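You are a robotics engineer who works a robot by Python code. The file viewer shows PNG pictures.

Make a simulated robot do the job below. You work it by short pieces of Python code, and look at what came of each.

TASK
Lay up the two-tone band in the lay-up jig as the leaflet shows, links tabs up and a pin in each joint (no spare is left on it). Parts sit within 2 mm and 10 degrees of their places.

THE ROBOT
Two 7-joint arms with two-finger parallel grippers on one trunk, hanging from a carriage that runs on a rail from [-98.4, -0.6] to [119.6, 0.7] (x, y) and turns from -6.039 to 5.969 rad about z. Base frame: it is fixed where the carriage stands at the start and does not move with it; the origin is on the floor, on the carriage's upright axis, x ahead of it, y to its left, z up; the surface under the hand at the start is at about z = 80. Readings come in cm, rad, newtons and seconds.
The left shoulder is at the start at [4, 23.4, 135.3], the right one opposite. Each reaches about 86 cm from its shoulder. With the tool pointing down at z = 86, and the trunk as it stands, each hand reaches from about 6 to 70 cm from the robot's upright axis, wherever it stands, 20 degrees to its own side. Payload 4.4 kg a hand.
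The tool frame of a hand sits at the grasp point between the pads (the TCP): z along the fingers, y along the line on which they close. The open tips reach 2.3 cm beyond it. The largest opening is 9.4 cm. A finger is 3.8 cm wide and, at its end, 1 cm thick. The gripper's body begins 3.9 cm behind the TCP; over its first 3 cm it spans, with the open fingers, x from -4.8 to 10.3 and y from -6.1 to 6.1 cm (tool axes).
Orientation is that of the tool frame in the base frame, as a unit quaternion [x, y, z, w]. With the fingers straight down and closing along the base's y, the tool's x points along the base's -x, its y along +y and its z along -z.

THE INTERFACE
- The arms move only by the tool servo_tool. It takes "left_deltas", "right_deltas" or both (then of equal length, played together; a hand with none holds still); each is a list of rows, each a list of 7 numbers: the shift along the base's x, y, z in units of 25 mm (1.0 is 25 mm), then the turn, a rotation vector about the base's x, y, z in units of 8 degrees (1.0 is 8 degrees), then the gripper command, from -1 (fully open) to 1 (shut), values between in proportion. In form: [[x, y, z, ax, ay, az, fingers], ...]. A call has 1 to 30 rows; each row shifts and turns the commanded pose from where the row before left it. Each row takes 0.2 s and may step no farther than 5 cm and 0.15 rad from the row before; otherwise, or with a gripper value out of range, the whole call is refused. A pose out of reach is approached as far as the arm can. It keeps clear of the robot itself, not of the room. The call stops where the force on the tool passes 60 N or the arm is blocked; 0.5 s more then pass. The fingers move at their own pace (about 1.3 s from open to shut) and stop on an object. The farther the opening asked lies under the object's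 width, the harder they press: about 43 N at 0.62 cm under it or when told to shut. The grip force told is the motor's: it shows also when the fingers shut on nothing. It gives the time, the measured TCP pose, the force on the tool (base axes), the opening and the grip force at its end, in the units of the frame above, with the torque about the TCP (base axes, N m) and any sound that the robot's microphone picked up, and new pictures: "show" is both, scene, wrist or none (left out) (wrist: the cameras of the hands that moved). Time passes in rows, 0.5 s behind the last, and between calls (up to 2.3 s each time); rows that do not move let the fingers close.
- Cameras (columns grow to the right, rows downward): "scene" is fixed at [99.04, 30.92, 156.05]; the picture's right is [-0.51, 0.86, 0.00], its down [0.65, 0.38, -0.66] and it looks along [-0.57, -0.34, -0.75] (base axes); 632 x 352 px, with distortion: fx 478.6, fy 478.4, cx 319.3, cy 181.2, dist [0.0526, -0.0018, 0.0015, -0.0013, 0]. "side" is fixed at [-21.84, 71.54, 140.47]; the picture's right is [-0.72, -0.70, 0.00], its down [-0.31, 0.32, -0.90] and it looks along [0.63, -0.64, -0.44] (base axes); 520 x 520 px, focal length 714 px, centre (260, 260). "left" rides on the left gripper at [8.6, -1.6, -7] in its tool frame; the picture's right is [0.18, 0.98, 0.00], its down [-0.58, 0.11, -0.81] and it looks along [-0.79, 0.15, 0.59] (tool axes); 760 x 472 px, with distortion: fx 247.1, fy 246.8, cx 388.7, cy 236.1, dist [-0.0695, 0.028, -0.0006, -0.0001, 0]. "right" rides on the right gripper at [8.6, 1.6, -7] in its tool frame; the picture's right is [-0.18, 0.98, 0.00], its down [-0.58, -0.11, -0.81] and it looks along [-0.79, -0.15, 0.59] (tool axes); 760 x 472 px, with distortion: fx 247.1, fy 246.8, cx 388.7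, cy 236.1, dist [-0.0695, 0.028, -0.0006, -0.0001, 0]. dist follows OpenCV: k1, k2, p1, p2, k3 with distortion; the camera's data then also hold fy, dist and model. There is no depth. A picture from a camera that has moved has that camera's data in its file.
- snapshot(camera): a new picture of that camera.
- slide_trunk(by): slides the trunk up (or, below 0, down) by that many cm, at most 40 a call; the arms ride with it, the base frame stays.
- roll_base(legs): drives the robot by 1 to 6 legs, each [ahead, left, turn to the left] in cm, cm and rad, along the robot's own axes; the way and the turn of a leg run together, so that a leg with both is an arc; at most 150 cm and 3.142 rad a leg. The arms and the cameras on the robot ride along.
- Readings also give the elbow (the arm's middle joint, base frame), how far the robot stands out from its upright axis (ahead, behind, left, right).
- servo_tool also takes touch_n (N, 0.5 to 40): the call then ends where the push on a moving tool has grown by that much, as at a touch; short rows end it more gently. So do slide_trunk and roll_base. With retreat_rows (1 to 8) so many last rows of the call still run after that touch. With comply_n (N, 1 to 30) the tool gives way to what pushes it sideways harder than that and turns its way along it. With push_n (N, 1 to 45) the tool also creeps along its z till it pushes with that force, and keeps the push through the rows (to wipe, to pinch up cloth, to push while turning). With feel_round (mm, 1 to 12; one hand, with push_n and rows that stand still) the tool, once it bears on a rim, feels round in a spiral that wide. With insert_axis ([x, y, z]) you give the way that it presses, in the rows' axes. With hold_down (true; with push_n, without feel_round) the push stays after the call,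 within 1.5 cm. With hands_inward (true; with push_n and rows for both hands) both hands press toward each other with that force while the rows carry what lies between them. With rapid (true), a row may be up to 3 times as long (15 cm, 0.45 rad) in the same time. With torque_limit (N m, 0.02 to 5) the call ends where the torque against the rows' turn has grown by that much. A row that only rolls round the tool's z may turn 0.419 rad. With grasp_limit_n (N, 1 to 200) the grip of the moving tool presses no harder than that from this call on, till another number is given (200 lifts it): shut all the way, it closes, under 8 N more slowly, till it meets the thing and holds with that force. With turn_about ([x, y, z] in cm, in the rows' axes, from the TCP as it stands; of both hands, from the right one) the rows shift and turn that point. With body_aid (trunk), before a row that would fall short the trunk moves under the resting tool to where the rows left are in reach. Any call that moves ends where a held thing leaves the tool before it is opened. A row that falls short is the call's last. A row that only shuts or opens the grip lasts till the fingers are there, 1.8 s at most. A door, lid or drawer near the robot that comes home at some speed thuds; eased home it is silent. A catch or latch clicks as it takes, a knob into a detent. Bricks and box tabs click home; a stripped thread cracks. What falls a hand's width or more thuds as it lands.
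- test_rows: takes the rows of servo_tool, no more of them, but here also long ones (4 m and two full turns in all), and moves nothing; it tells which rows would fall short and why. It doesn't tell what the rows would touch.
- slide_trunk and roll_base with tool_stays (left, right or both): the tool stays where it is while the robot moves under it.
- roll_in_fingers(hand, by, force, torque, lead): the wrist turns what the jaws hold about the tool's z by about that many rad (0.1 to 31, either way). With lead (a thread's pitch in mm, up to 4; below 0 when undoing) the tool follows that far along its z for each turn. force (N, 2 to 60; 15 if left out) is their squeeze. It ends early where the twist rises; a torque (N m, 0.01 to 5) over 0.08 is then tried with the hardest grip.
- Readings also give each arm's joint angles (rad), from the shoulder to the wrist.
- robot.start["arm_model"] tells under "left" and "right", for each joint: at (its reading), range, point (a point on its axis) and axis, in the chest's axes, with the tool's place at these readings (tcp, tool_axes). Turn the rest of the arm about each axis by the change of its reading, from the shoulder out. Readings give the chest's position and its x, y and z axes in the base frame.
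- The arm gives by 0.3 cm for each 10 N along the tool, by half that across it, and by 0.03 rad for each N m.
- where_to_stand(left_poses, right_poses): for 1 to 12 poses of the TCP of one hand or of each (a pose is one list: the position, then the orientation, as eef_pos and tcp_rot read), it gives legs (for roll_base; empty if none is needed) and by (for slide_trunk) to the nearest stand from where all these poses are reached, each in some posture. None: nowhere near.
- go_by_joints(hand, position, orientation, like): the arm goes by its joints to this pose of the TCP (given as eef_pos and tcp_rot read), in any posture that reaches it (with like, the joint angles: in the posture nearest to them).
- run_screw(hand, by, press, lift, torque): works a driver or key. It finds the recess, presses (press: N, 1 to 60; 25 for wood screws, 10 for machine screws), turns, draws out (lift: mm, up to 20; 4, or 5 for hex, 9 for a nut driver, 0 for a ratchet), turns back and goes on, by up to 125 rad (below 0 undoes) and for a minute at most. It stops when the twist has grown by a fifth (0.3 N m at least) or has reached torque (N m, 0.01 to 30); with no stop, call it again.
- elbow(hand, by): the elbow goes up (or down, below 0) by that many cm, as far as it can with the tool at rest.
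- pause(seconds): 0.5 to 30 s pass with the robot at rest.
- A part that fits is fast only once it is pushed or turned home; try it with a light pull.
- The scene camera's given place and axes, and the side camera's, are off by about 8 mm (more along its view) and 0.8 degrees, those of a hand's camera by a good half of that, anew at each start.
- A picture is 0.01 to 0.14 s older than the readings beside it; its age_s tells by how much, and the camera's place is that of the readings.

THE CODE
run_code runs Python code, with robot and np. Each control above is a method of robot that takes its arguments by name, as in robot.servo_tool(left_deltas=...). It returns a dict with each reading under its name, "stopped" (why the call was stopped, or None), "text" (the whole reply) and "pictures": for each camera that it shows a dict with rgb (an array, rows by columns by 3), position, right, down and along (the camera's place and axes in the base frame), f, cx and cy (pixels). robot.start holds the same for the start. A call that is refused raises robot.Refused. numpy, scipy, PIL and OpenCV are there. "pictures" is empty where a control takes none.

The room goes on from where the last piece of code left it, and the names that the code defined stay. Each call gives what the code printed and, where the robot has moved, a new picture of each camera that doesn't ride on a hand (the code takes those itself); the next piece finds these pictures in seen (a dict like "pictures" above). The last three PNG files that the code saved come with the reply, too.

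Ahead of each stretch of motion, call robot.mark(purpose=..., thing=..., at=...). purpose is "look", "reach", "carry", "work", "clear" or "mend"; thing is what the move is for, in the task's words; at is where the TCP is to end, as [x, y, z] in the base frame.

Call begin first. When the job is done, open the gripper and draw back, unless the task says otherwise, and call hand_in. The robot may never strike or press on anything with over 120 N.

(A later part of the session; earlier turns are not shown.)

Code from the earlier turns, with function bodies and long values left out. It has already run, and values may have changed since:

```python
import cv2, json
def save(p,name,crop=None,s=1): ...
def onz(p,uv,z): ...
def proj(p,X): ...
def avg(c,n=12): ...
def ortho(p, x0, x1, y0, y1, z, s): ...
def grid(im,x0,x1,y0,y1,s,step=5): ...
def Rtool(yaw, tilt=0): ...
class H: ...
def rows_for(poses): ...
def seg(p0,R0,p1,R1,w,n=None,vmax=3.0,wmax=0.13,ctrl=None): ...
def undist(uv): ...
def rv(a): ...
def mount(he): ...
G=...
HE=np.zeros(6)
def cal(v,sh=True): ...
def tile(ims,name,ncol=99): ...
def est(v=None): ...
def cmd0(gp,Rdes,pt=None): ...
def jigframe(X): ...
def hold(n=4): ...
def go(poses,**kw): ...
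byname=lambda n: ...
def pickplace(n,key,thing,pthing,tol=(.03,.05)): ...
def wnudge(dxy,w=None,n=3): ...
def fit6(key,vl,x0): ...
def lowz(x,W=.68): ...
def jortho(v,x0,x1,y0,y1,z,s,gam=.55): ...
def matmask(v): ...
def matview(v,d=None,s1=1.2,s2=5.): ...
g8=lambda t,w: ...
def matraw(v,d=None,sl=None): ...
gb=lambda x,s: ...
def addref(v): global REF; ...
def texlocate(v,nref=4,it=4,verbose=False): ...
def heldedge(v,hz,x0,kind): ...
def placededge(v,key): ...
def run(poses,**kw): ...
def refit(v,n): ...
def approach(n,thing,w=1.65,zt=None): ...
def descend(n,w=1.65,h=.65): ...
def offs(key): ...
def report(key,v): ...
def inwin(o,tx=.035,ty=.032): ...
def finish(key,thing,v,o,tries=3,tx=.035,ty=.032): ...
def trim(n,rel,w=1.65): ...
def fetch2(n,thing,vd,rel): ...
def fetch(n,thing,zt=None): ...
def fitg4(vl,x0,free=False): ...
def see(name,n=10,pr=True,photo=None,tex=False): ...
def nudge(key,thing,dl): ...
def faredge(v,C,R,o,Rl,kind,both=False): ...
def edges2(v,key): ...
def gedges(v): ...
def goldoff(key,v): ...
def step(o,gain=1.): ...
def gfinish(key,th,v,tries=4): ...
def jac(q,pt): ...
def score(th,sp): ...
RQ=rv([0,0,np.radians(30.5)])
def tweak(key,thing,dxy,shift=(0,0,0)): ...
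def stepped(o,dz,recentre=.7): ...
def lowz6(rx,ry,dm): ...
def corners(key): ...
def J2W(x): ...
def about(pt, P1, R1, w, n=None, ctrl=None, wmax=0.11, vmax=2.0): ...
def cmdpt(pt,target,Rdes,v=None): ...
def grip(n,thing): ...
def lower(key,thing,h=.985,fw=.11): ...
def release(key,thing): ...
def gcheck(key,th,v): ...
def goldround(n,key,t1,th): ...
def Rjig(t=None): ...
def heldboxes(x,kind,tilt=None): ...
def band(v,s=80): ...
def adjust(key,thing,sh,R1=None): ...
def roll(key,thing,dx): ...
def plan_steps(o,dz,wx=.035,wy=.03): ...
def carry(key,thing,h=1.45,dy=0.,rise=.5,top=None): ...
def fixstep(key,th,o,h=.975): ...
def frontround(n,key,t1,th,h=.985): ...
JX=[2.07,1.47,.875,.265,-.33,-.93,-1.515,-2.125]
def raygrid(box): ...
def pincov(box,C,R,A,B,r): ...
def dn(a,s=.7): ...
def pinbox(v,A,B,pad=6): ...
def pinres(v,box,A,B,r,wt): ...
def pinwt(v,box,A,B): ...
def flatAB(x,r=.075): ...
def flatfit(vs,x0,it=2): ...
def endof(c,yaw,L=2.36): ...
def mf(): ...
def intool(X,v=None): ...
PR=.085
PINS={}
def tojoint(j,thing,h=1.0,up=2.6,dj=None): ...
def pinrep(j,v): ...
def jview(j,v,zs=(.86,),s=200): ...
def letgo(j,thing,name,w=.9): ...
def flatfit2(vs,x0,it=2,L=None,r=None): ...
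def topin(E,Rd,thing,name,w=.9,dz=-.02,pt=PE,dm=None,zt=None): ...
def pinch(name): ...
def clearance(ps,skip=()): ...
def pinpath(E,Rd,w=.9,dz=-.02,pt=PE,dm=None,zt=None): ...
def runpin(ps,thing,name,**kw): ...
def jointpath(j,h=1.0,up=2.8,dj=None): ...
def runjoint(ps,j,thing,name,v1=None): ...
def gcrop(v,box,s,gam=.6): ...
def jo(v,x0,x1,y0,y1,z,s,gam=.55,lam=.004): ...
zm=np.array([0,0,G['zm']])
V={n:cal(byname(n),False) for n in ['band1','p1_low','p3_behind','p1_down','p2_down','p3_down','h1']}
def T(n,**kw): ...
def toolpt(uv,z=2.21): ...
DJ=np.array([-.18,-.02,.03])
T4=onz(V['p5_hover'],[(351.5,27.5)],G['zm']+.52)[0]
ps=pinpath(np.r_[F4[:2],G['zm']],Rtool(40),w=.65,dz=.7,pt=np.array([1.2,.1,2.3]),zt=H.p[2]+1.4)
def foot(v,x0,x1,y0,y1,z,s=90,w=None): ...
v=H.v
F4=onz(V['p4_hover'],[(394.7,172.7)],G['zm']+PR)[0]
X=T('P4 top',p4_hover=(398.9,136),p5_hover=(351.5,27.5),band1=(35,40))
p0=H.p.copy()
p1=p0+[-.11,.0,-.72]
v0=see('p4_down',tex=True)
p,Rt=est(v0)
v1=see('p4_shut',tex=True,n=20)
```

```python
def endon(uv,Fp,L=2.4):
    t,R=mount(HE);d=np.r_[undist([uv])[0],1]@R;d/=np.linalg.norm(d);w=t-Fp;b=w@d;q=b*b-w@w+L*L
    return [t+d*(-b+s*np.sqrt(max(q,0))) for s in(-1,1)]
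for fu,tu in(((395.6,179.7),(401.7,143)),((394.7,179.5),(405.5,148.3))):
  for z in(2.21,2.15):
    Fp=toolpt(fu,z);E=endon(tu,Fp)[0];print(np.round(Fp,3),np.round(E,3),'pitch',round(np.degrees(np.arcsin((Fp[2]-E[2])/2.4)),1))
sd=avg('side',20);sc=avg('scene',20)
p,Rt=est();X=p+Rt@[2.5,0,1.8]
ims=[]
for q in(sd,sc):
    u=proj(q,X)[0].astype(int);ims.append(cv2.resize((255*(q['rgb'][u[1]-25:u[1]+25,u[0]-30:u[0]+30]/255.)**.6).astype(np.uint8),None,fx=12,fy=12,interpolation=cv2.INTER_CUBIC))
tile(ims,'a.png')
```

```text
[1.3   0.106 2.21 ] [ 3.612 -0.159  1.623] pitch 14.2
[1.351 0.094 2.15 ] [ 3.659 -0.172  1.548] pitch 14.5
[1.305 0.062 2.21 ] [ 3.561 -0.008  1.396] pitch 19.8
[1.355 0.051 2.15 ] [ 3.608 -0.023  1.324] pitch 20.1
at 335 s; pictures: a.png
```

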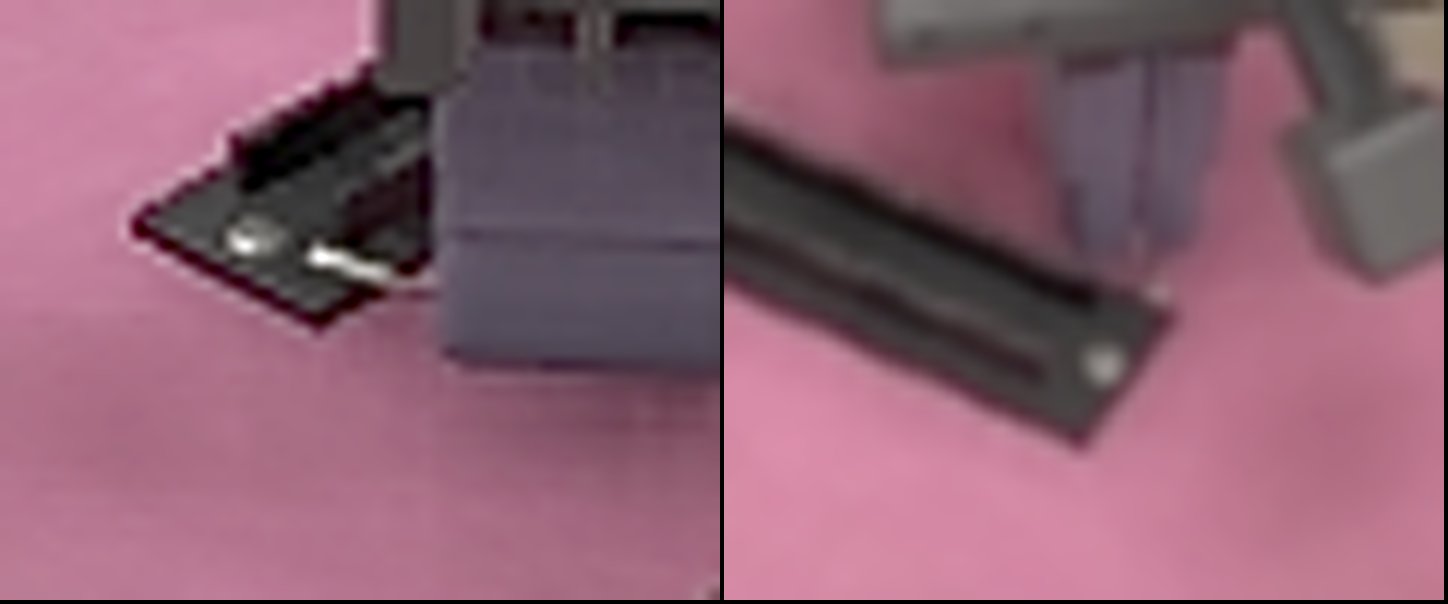

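```python
H.pin=np.array([2.34,.005,1.86]);H.pt=17.
def lowc(R): return min(R.apply([x,0,2.3])[2] for x in(1.85,-1.85))
def jointpath(j,h=.98,up=3.,dj=None,dx=.02,Rd=None):
    Rd=Rjig(H.pt) if Rd is None else Rd;zc=h+Rd.apply(H.pin)[2]-lowc(Rd)
    p1,R1=cmd0(J2W([JX[j]+dx,.02,zc]),Rd,H.pin);p1=p1-(DJ if dj is None else dj)
    p0=H.p+[0,0,.35];zt=max(p1[2]+1.3,H.p[2]+up)
    return [(H.p+[0,0,.1],H.R,H.w),(p0,H.R,H.w)]+seg(p0,H.R,p1,R1,H.w,vmax=3.,ctrl=[np.r_[p0[:2],zt],np.r_[p0[:2],zt+.3],np.r_[p1[:2],zt+.9],p1+[0,0,.8]])
def pinrep(j,v):
    p,Rt=est(v);c=jigframe(p+Rt@H.pin);a=np.radians(H.pt);u=rv([0,0,-G['jpsi']])@Rt@[np.cos(a),0,-np.sin(a)]
    o=np.array([c[0]-JX[j],c[1]-.02,c[2]]);lo=min(jigframe(p+Rt@[x,0,2.3])[2] for x in(1.85,-1.85))
    print(v['name'],'pin-joint dx %.3f dy %.3f axis z %.3f'%tuple(o),'tips %.3f'%lo,'yaw %.2f pitch %.2f'%(np.degrees(np.arctan2(u[1],u[0]))-90,np.degrees(u[2])),'d',np.round(v['d'][:3],2),v.get('ph'));return o
def runjoint(ps,j,thing,name,v1=None,box=(365,130,435,200)):
    robot.mark(purpose='carry',thing=thing,at=[float(a) for a in ps[-1][0]]);go(ps+hold(min(5,30-len(ps))));print(mf())
    v=see(name,pr=False,n=16);o=pinrep(j,v);showj(j,v,o,v1,box);return v,o
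def showj(j,v,o,v1=None,box=(365,130,435,200)):
    ims=[]
    for z in(.86,o[2]):
        im=jo(v,JX[j]-1.5,JX[j]+1.5,-1.4,1.7,z,200).copy();cv2.line(im,(300,0),(300,50),(0,255,0),1);ims.append(im)
    tile(ims+[gcrop(q,box,8) for q in([v1] if v1 else [])+[v]],'a.png',2)
DJ=np.array([-.19,0,.03])
ps=jointpath(4,h=1.0);print(len(ps),clearance(ps[3:-4]),robot.test_rows(left_deltas=rows_for(ps))['text'][:200])
v,o=runjoint(ps,4,'fifth pin','p4_low',v1)
```

```text
18 {'rail': np.float64(0.96), 'base': np.float64(0.32), 'jig': np.float64(1.38), 'tabs': np.float64(0.8)} every row is in reach
 t 339.3  w 0.16 gf 5.3 F [0.2, -0.4, -0.2]
[ 0.1   0.06 -0.09]
p4_low pin-joint dx -0.069 dy 0.086 axis z 1.261 tips 0.988 yaw -0.27 pitch -0.46 d [-0.28  0.11  0.03] (1.35, 3)
at 339 s; pictures: scene, side, a.png
```

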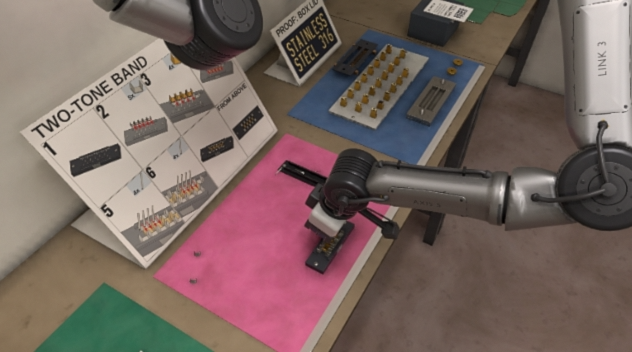

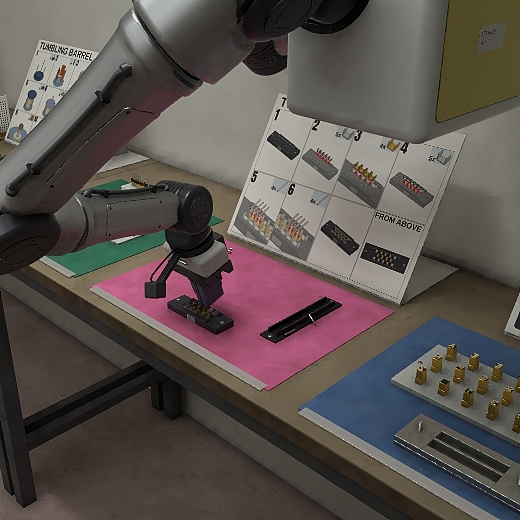

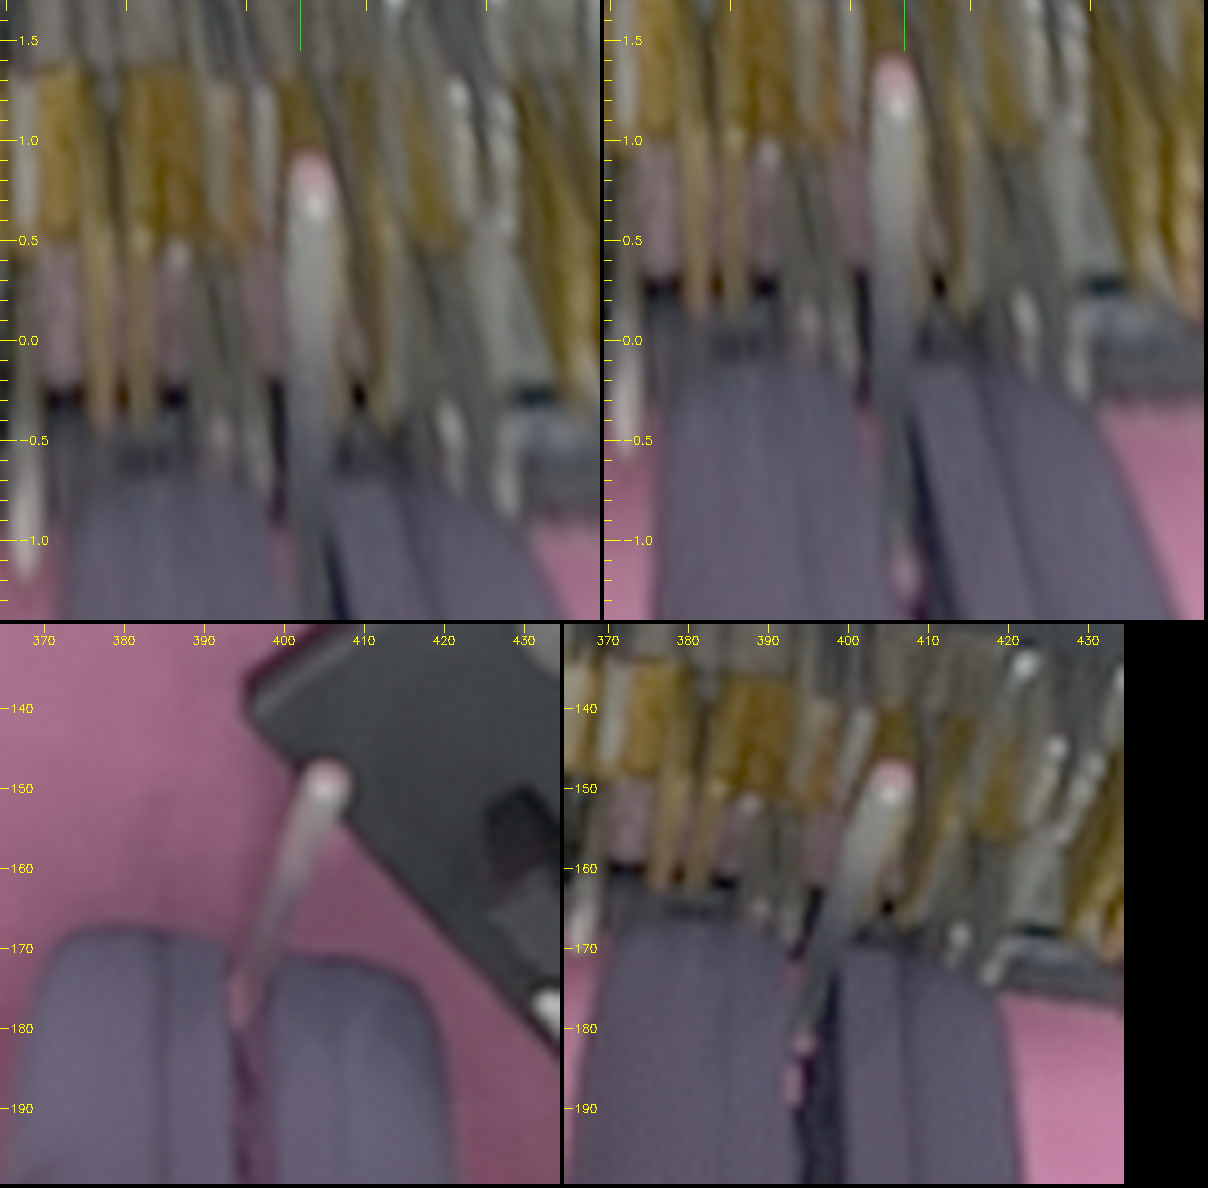

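```python
def nudge(j,sh,thing,name,R1=None,box=(365,130,435,200)):
    p1=H.p+np.array(sh);robot.mark(purpose='carry',thing=thing,at=[float(a) for a in p1])
    go(seg(H.p,H.R,p1,H.R if R1 is None else R1,H.w,n=2)+hold(4));print(mf());v=see(name,pr=False,n=16);o=pinrep(j,v);showj(j,v,o,None,box);return v,o
v,o=nudge(4,[.06,-.095,-.02],'fifth pin','p4_adj')
```

```text
t 340.6  w 0.16 gf 6.0 F [-0.8, 0.2, -1.4]
[ 0.03 -0.17 -0.18]
p4_adj pin-joint dx 0.121 dy -0.039 axis z 1.250 tips 0.978 yaw -0.27 pitch -0.49 d [-0.15  0.08  0.04] (1.34, 2)
at 341 s; pictures: scene, side, a.png
```

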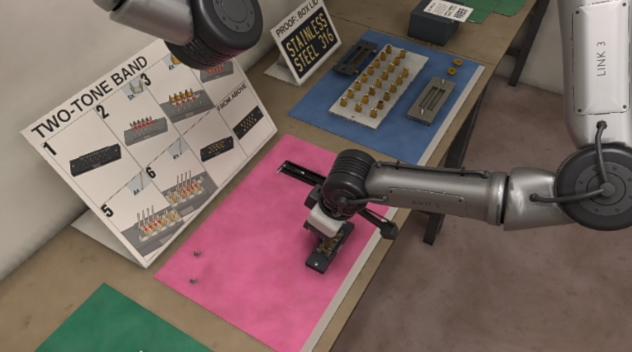

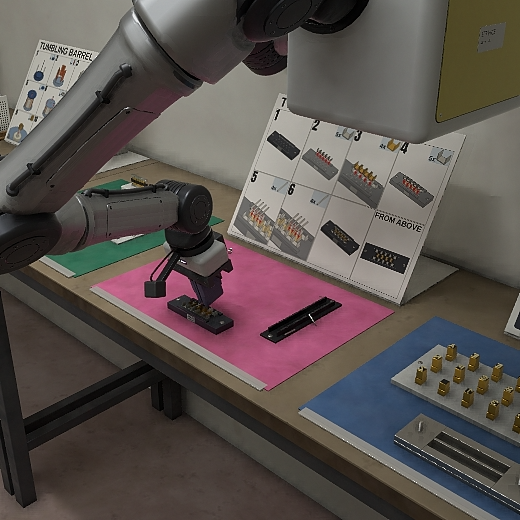

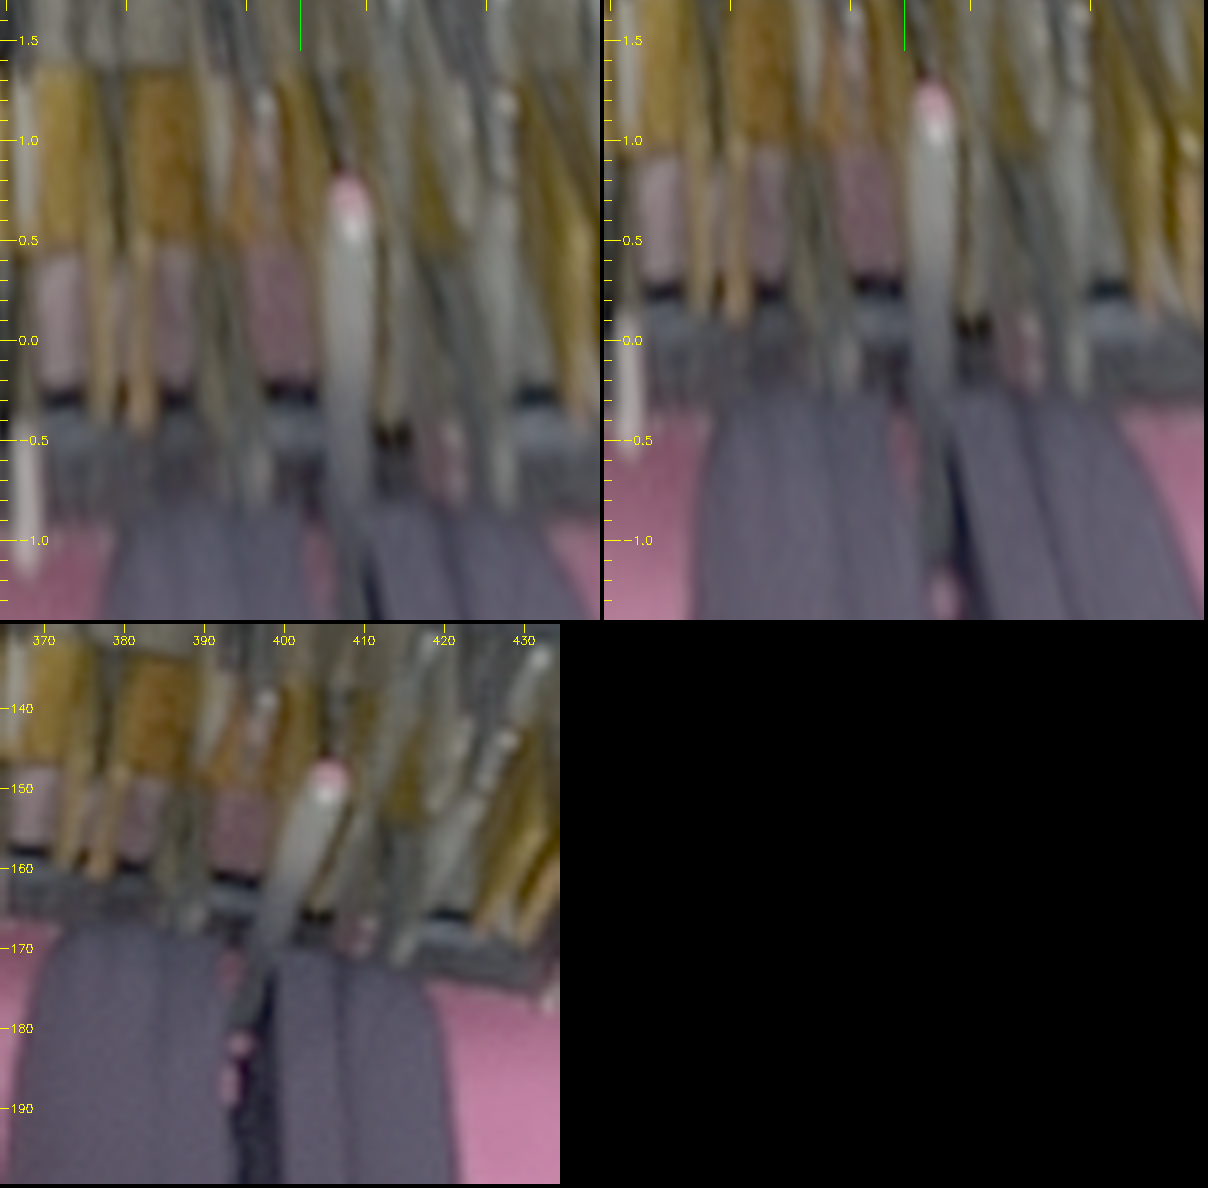

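```python
v,o=nudge(4,RQ@[-.065,.065,0],'fifth pin','p4_adj2')
```

```text
t 341.9  w 0.16 gf 5.8 F [-0.2, 0.5, -1.2]
[-0.2   0.18  0.01]
p4_adj2 pin-joint dx -0.021 dy 0.003 axis z 1.247 tips 0.975 yaw -0.29 pitch -0.49 d [-0.21  0.1   0.03] (1.36, 3)
at 342 s; pictures: scene, side, a.png
```

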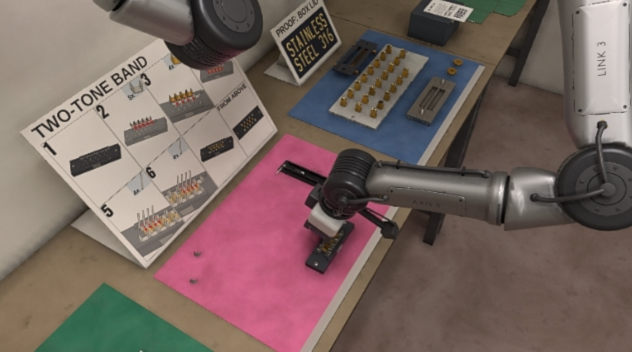

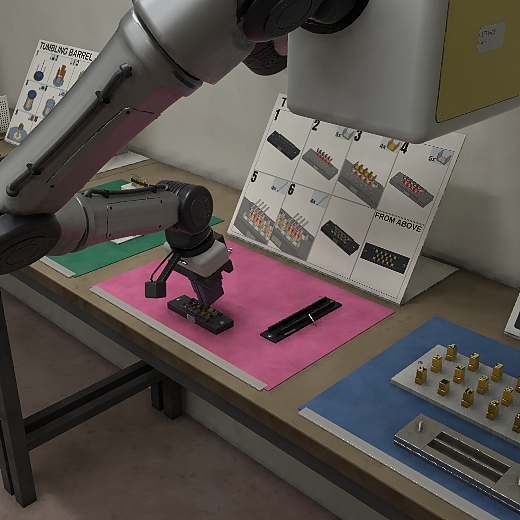

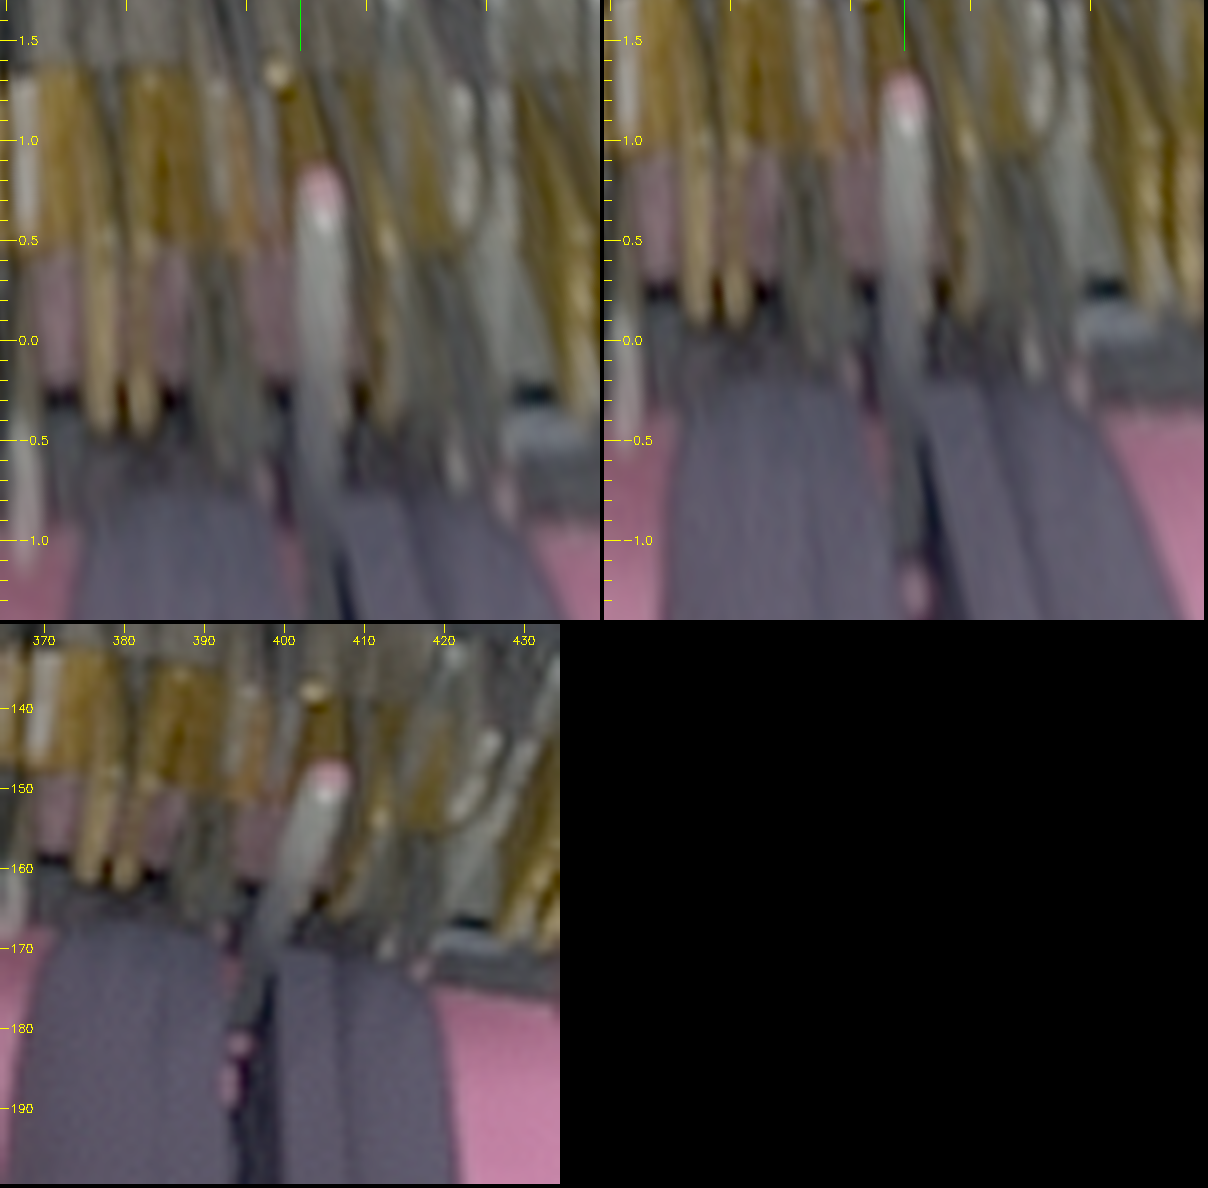

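```python
v=letgo(4,'fifth pin','p4_open',w=.8);v=see('p4_open2',n=30,pr=False)
tile([jo(v,-1.6,2.6,-1.6,1.6,.24,230),gcrop(v,(370,115,440,195),9,.5)],'a.png')
```

```text
t 343.3  w 0.89 gf 0.0 F [0.5, -1.0, 0.9]
p4_open d [-0.2, 0.091, 0.03] [-0.48, 0.1, -0.28] GP [55.316, 5.522, 82.46] (1.36, 3)
at 343 s; pictures: scene, side, a.png
```

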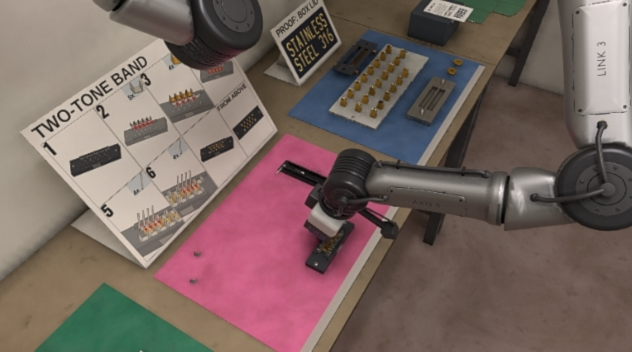

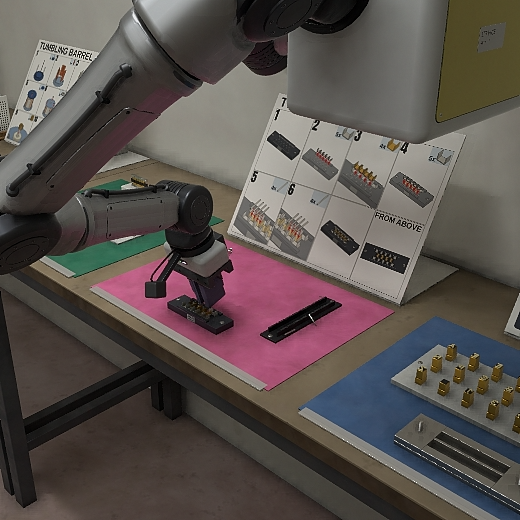

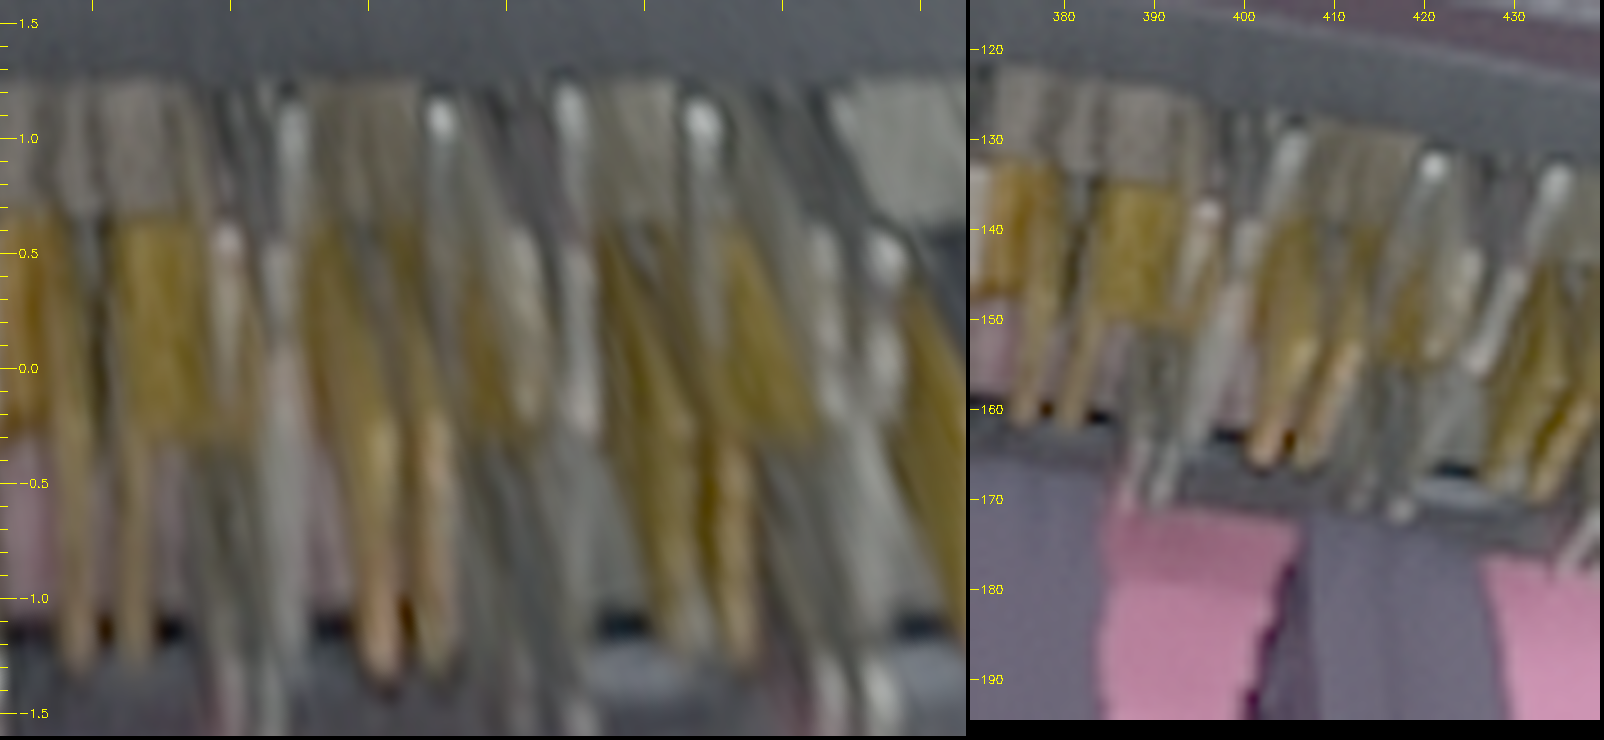

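```python
PINS[4]='P4'
tile([gcrop(byname('p4_shut'),(420,160,600,290),7),gcrop(byname('p5_shut'),(385,85,575,285),5)],'a.png')
tile([gcrop(byname('p4_hover'),(450,220,590,285),10)],'b.png')
```

```text
at 343 s; pictures: b.png
```

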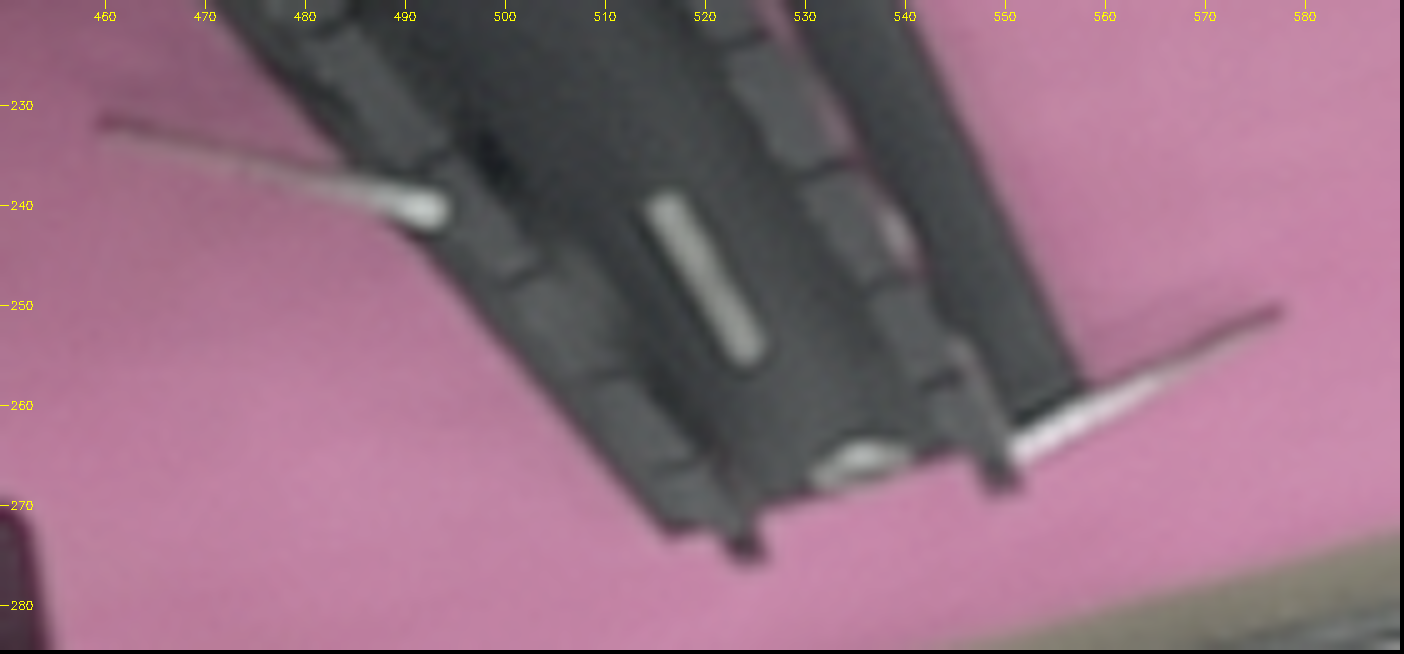

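```python
P6=(T('P6 top',p4_hover=(493,240.5),p5_hover=(462,208.7),p1_down=(197,200),p3_down=(526,188.3)),T('P6 foot',p4_hover=(459.7,231.7),p1_down=(162.7,159.3),p3_down=(492.3,144.3)))
P8=(T('P8 top',p4_hover=(551,264.8),p5_hover=(520.3,252.3),p2_down=(156.5,186),p1_down=(236.5,265),band1=(222,259.5)),T('P8 foot',p4_hover=(577.3,250.7),p5_hover=(548.3,238.5),p2_down=(209.5,202),p1_down=(268.5,266.5),band1=(251,258)))
P9=(T('P9 near',p4_hover=(430.7,168),p5_hover=(392.7,92),p1_down=(189,38.8)),T('P9 far',p4_hover=(453.3,197.3),p5_hover=(418.7,143.3),p1_down=(190,109.7),p3_down=(610.7,92)))
for a,b in(P6,P8,P9): d=a-b;print(np.round([np.linalg.norm(d),np.degrees(np.arctan2(d[1],d[0])),np.degrees(np.arcsin(d[2]/np.linalg.norm(d)))],2))
tile([gcrop(byname('p4_shut'),(420,160,600,290),6),gcrop(byname('p5_shut'),(385,85,575,285),4)],'d.png')
```

```text
P6 top [42.285 -4.705  1.418] 2.5
P6 foot [40.458 -4.555 -0.011] 1.2
P8 top [ 44.33  -11.419   0.948] 2.4
P8 foot [ 46.331 -12.186   0.06 ] 1.4
P9 near [41.798  1.374  0.344] 2.1
P9 far [41.766 -0.918  0.476] 2.5
[ 2.32 -4.68 37.95]
[  2.32 159.02  22.52]
[ 2.3  89.21 -3.31]
at 343 s; pictures: d.png
```

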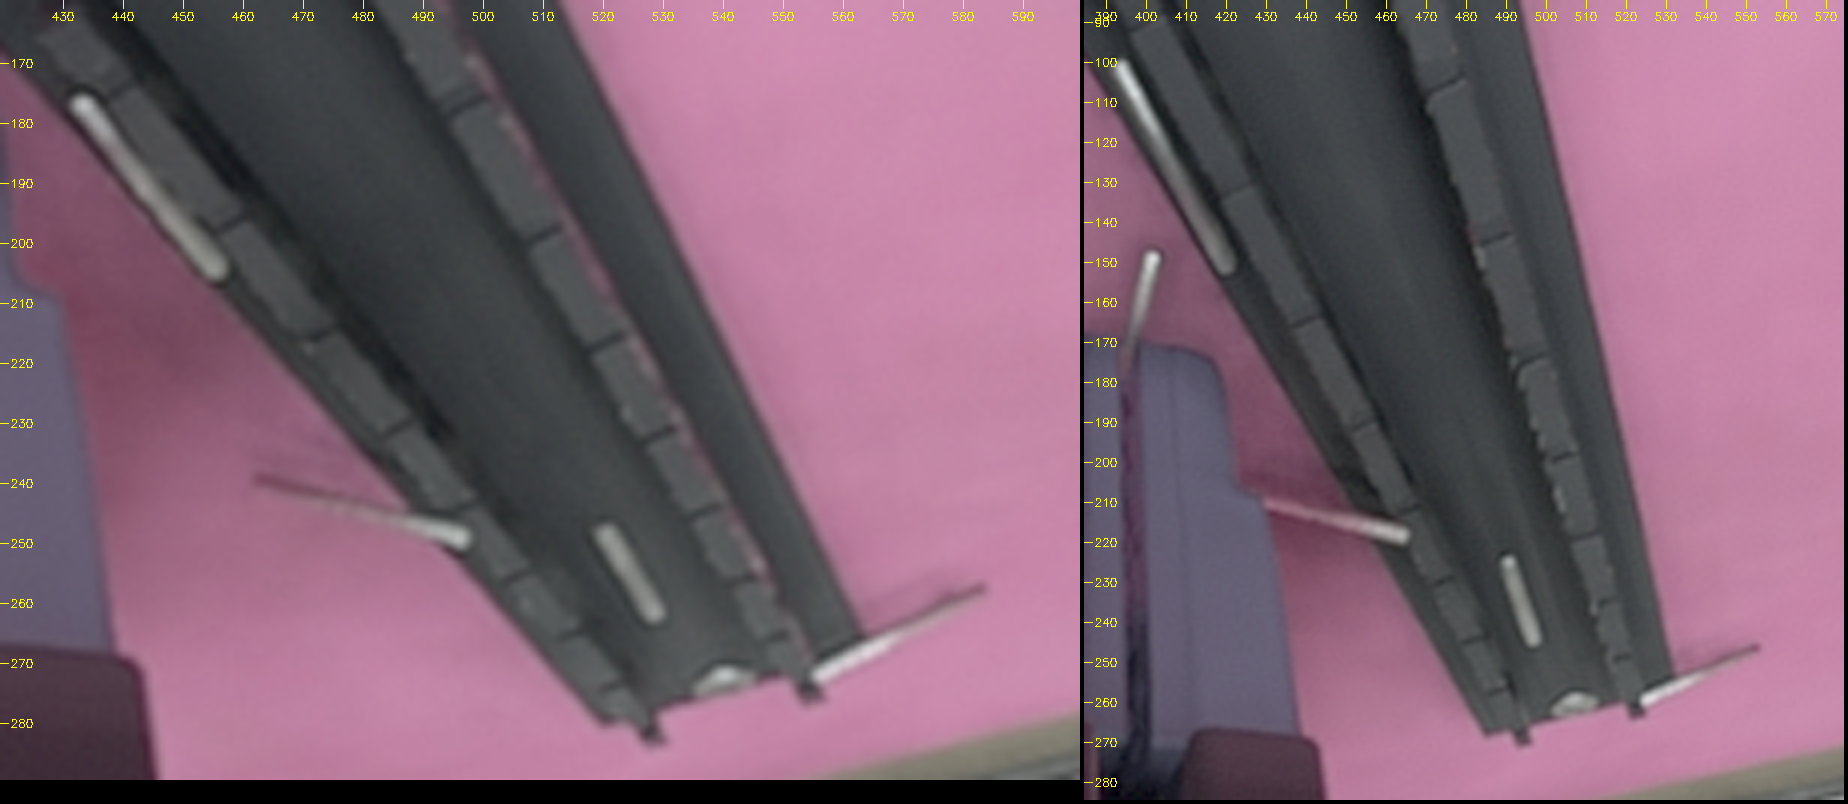

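```python
NC=np.array([1.85,0,2.3]);DM=np.array([-.17,.0,.02])
OBS=[('rail',42.15,44.38,-11.5,2.65,81.52),('base',41.52,44.95,-12.6,3.85,80.52),('jig',49.6,61.8,4.7,8.7,81.6),('tabs',52.7,58.7,5.4,7.95,82.18)]
R6=Rtool(-2.5,-11)
ps=pinpath(np.array([41.9,-4.68,G['zm']]),R6,w=.8,dz=1.75,pt=NC,zt=H.p[2]+1.3)
print(len(ps),clearance(ps[2:]),robot.test_rows(left_deltas=rows_for(ps))['text'][:200])
v=runpin(ps,'sixth pin','p6_hover')
tile([gcrop(v,(340,100,470,230),7)],'a.png');save(cal(v),'b.png',s=2)
```

```text
22 {'rail': np.float64(0.41), 'base': np.float64(1.27), 'jig': np.float64(0.77), 'tabs': np.float64(0.19)} every row is in reach
 t 348.8  w 0.89 gf 0.1 F [0.3, 0.2, 0.1]
p6_hover d [-0.14, -0.002, 0.066] [-0.27, 0.31, -0.07] GP [41.33, -4.646, 81.812] None
F [-0.05 -0.11 -0.13] tips [np.float64(1.772), np.float64(1.44), np.float64(1.108)]
at 349 s; pictures: scene, side, a.png, b.png
```

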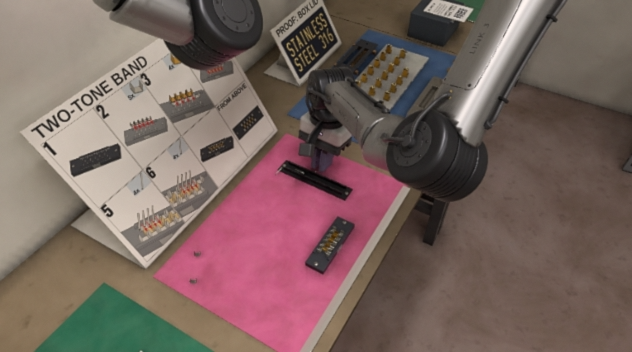

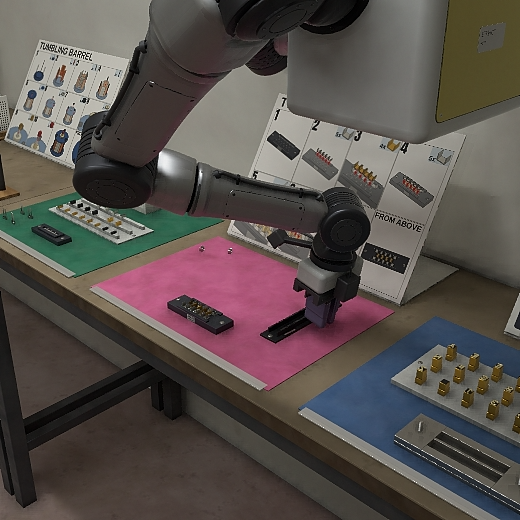

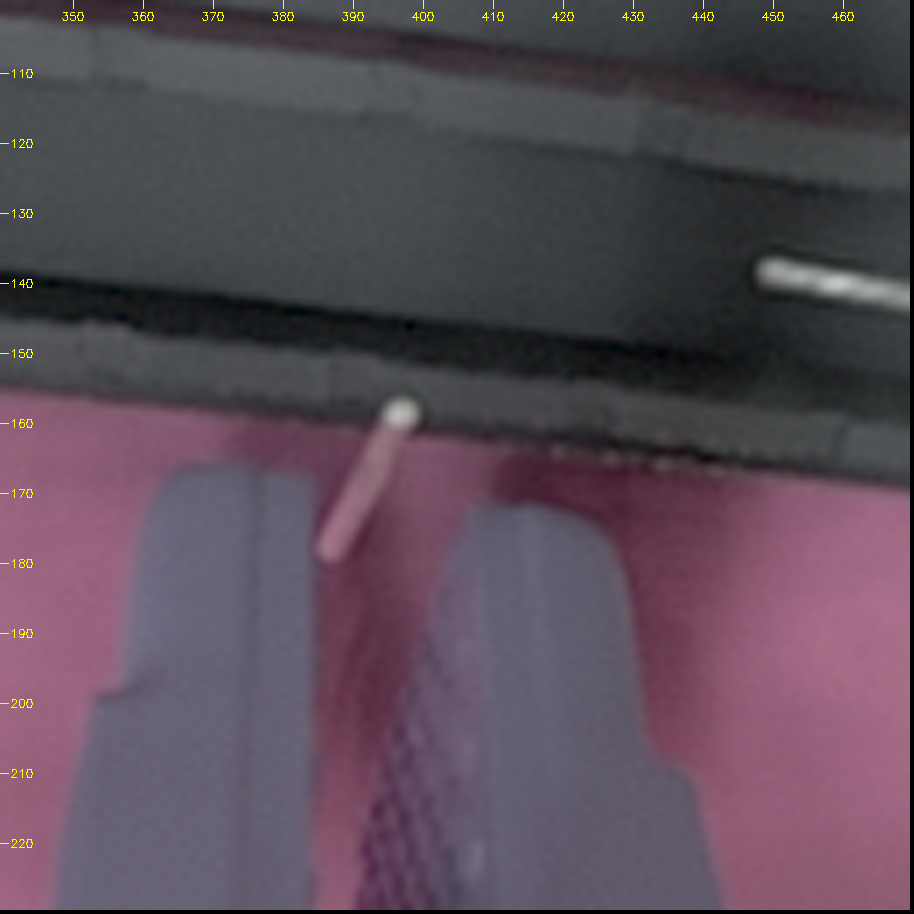

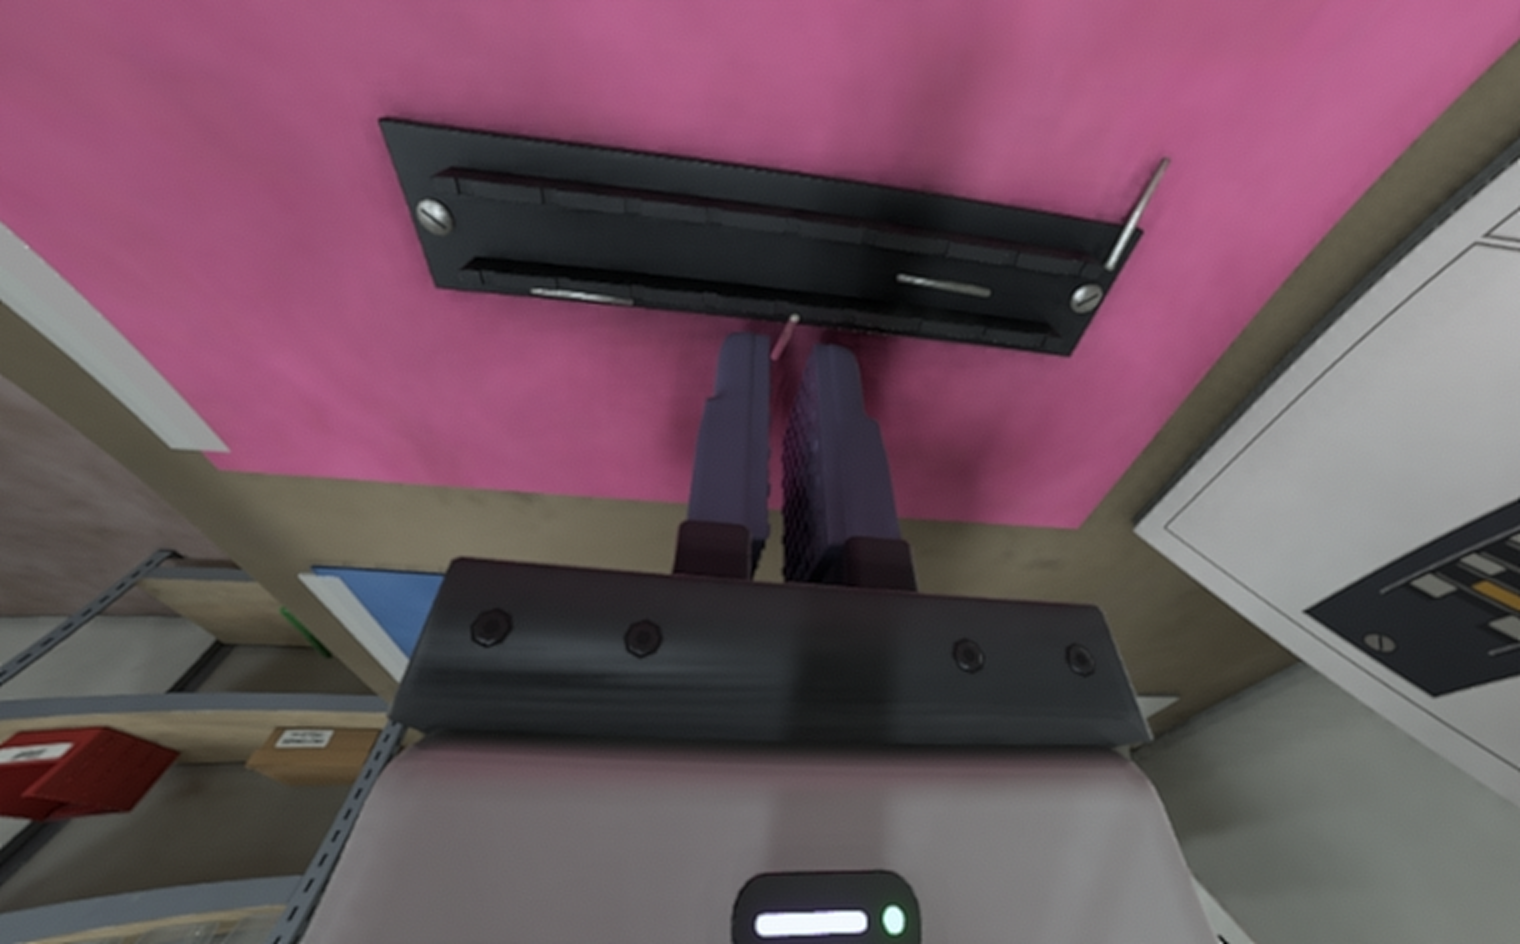

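```python
v=H.v;q=V['p6_hover']=cal(v,False)
F6=onz(q,[(386.6,178.6)],G['zm']+.08)[0];T6=endon((396.8,158.7),intool(F6));p,Rt=est(v);T6=p+Rt@T6[0]
print(F6-zm,T6-zm,onz(q,[(396.8,158.7)],G['zm']+1.47)[0]-zm,intool(F6),intool(T6))
print('rail top',np.round(onz(q,[(410,153.3),(410,160),(410,162),(370,149),(370,155.5)],G['zm']+1.38)-zm,2))
print('corner',[np.round(p+Rt@[1.85,y,2.3]-zm,2) for y in(-1.4,0,1.4)])
tile([foot(v,39,47,-13.5,-1,1.38,80),foot(v,39,47,-13.5,-1,.38,80)],'a.png')
tile([gcrop(v,(520,65,600,185),8),gcrop(v,(250,130,330,165),10)],'b.png')
```

```text
[40.39933901 -4.50421102  0.08      ] [42.29624443 -4.6696474   1.54095196] [42.26293214 -4.6792018   1.47      ] [ 0.03484619 -0.09596791  3.69113933] [ 2.17493641 -0.0165807   2.60775964]
rail top [[42.55 -5.24  1.38]
 [42.24 -5.3   1.38]
 [42.14 -5.32  1.38]
 [42.53 -3.44  1.38]
 [42.22 -3.47  1.38]]
corner [array([41.98, -3.27,  1.79]), array([41.92, -4.67,  1.78]), array([41.86, -6.07,  1.78])]
[[41.99, -4.23, 1.79], [42.03, -3.23, 1.8]]
[[41.95, -5.12, 1.79], [41.91, -6.12, 1.79]]
[[41.99, -4.23, 1.79], [42.03, -3.23, 1.8]]
[[41.95, -5.12, 1.79], [41.91, -6.12, 1.79]]
at 349 s; pictures: a.png, b.png
```

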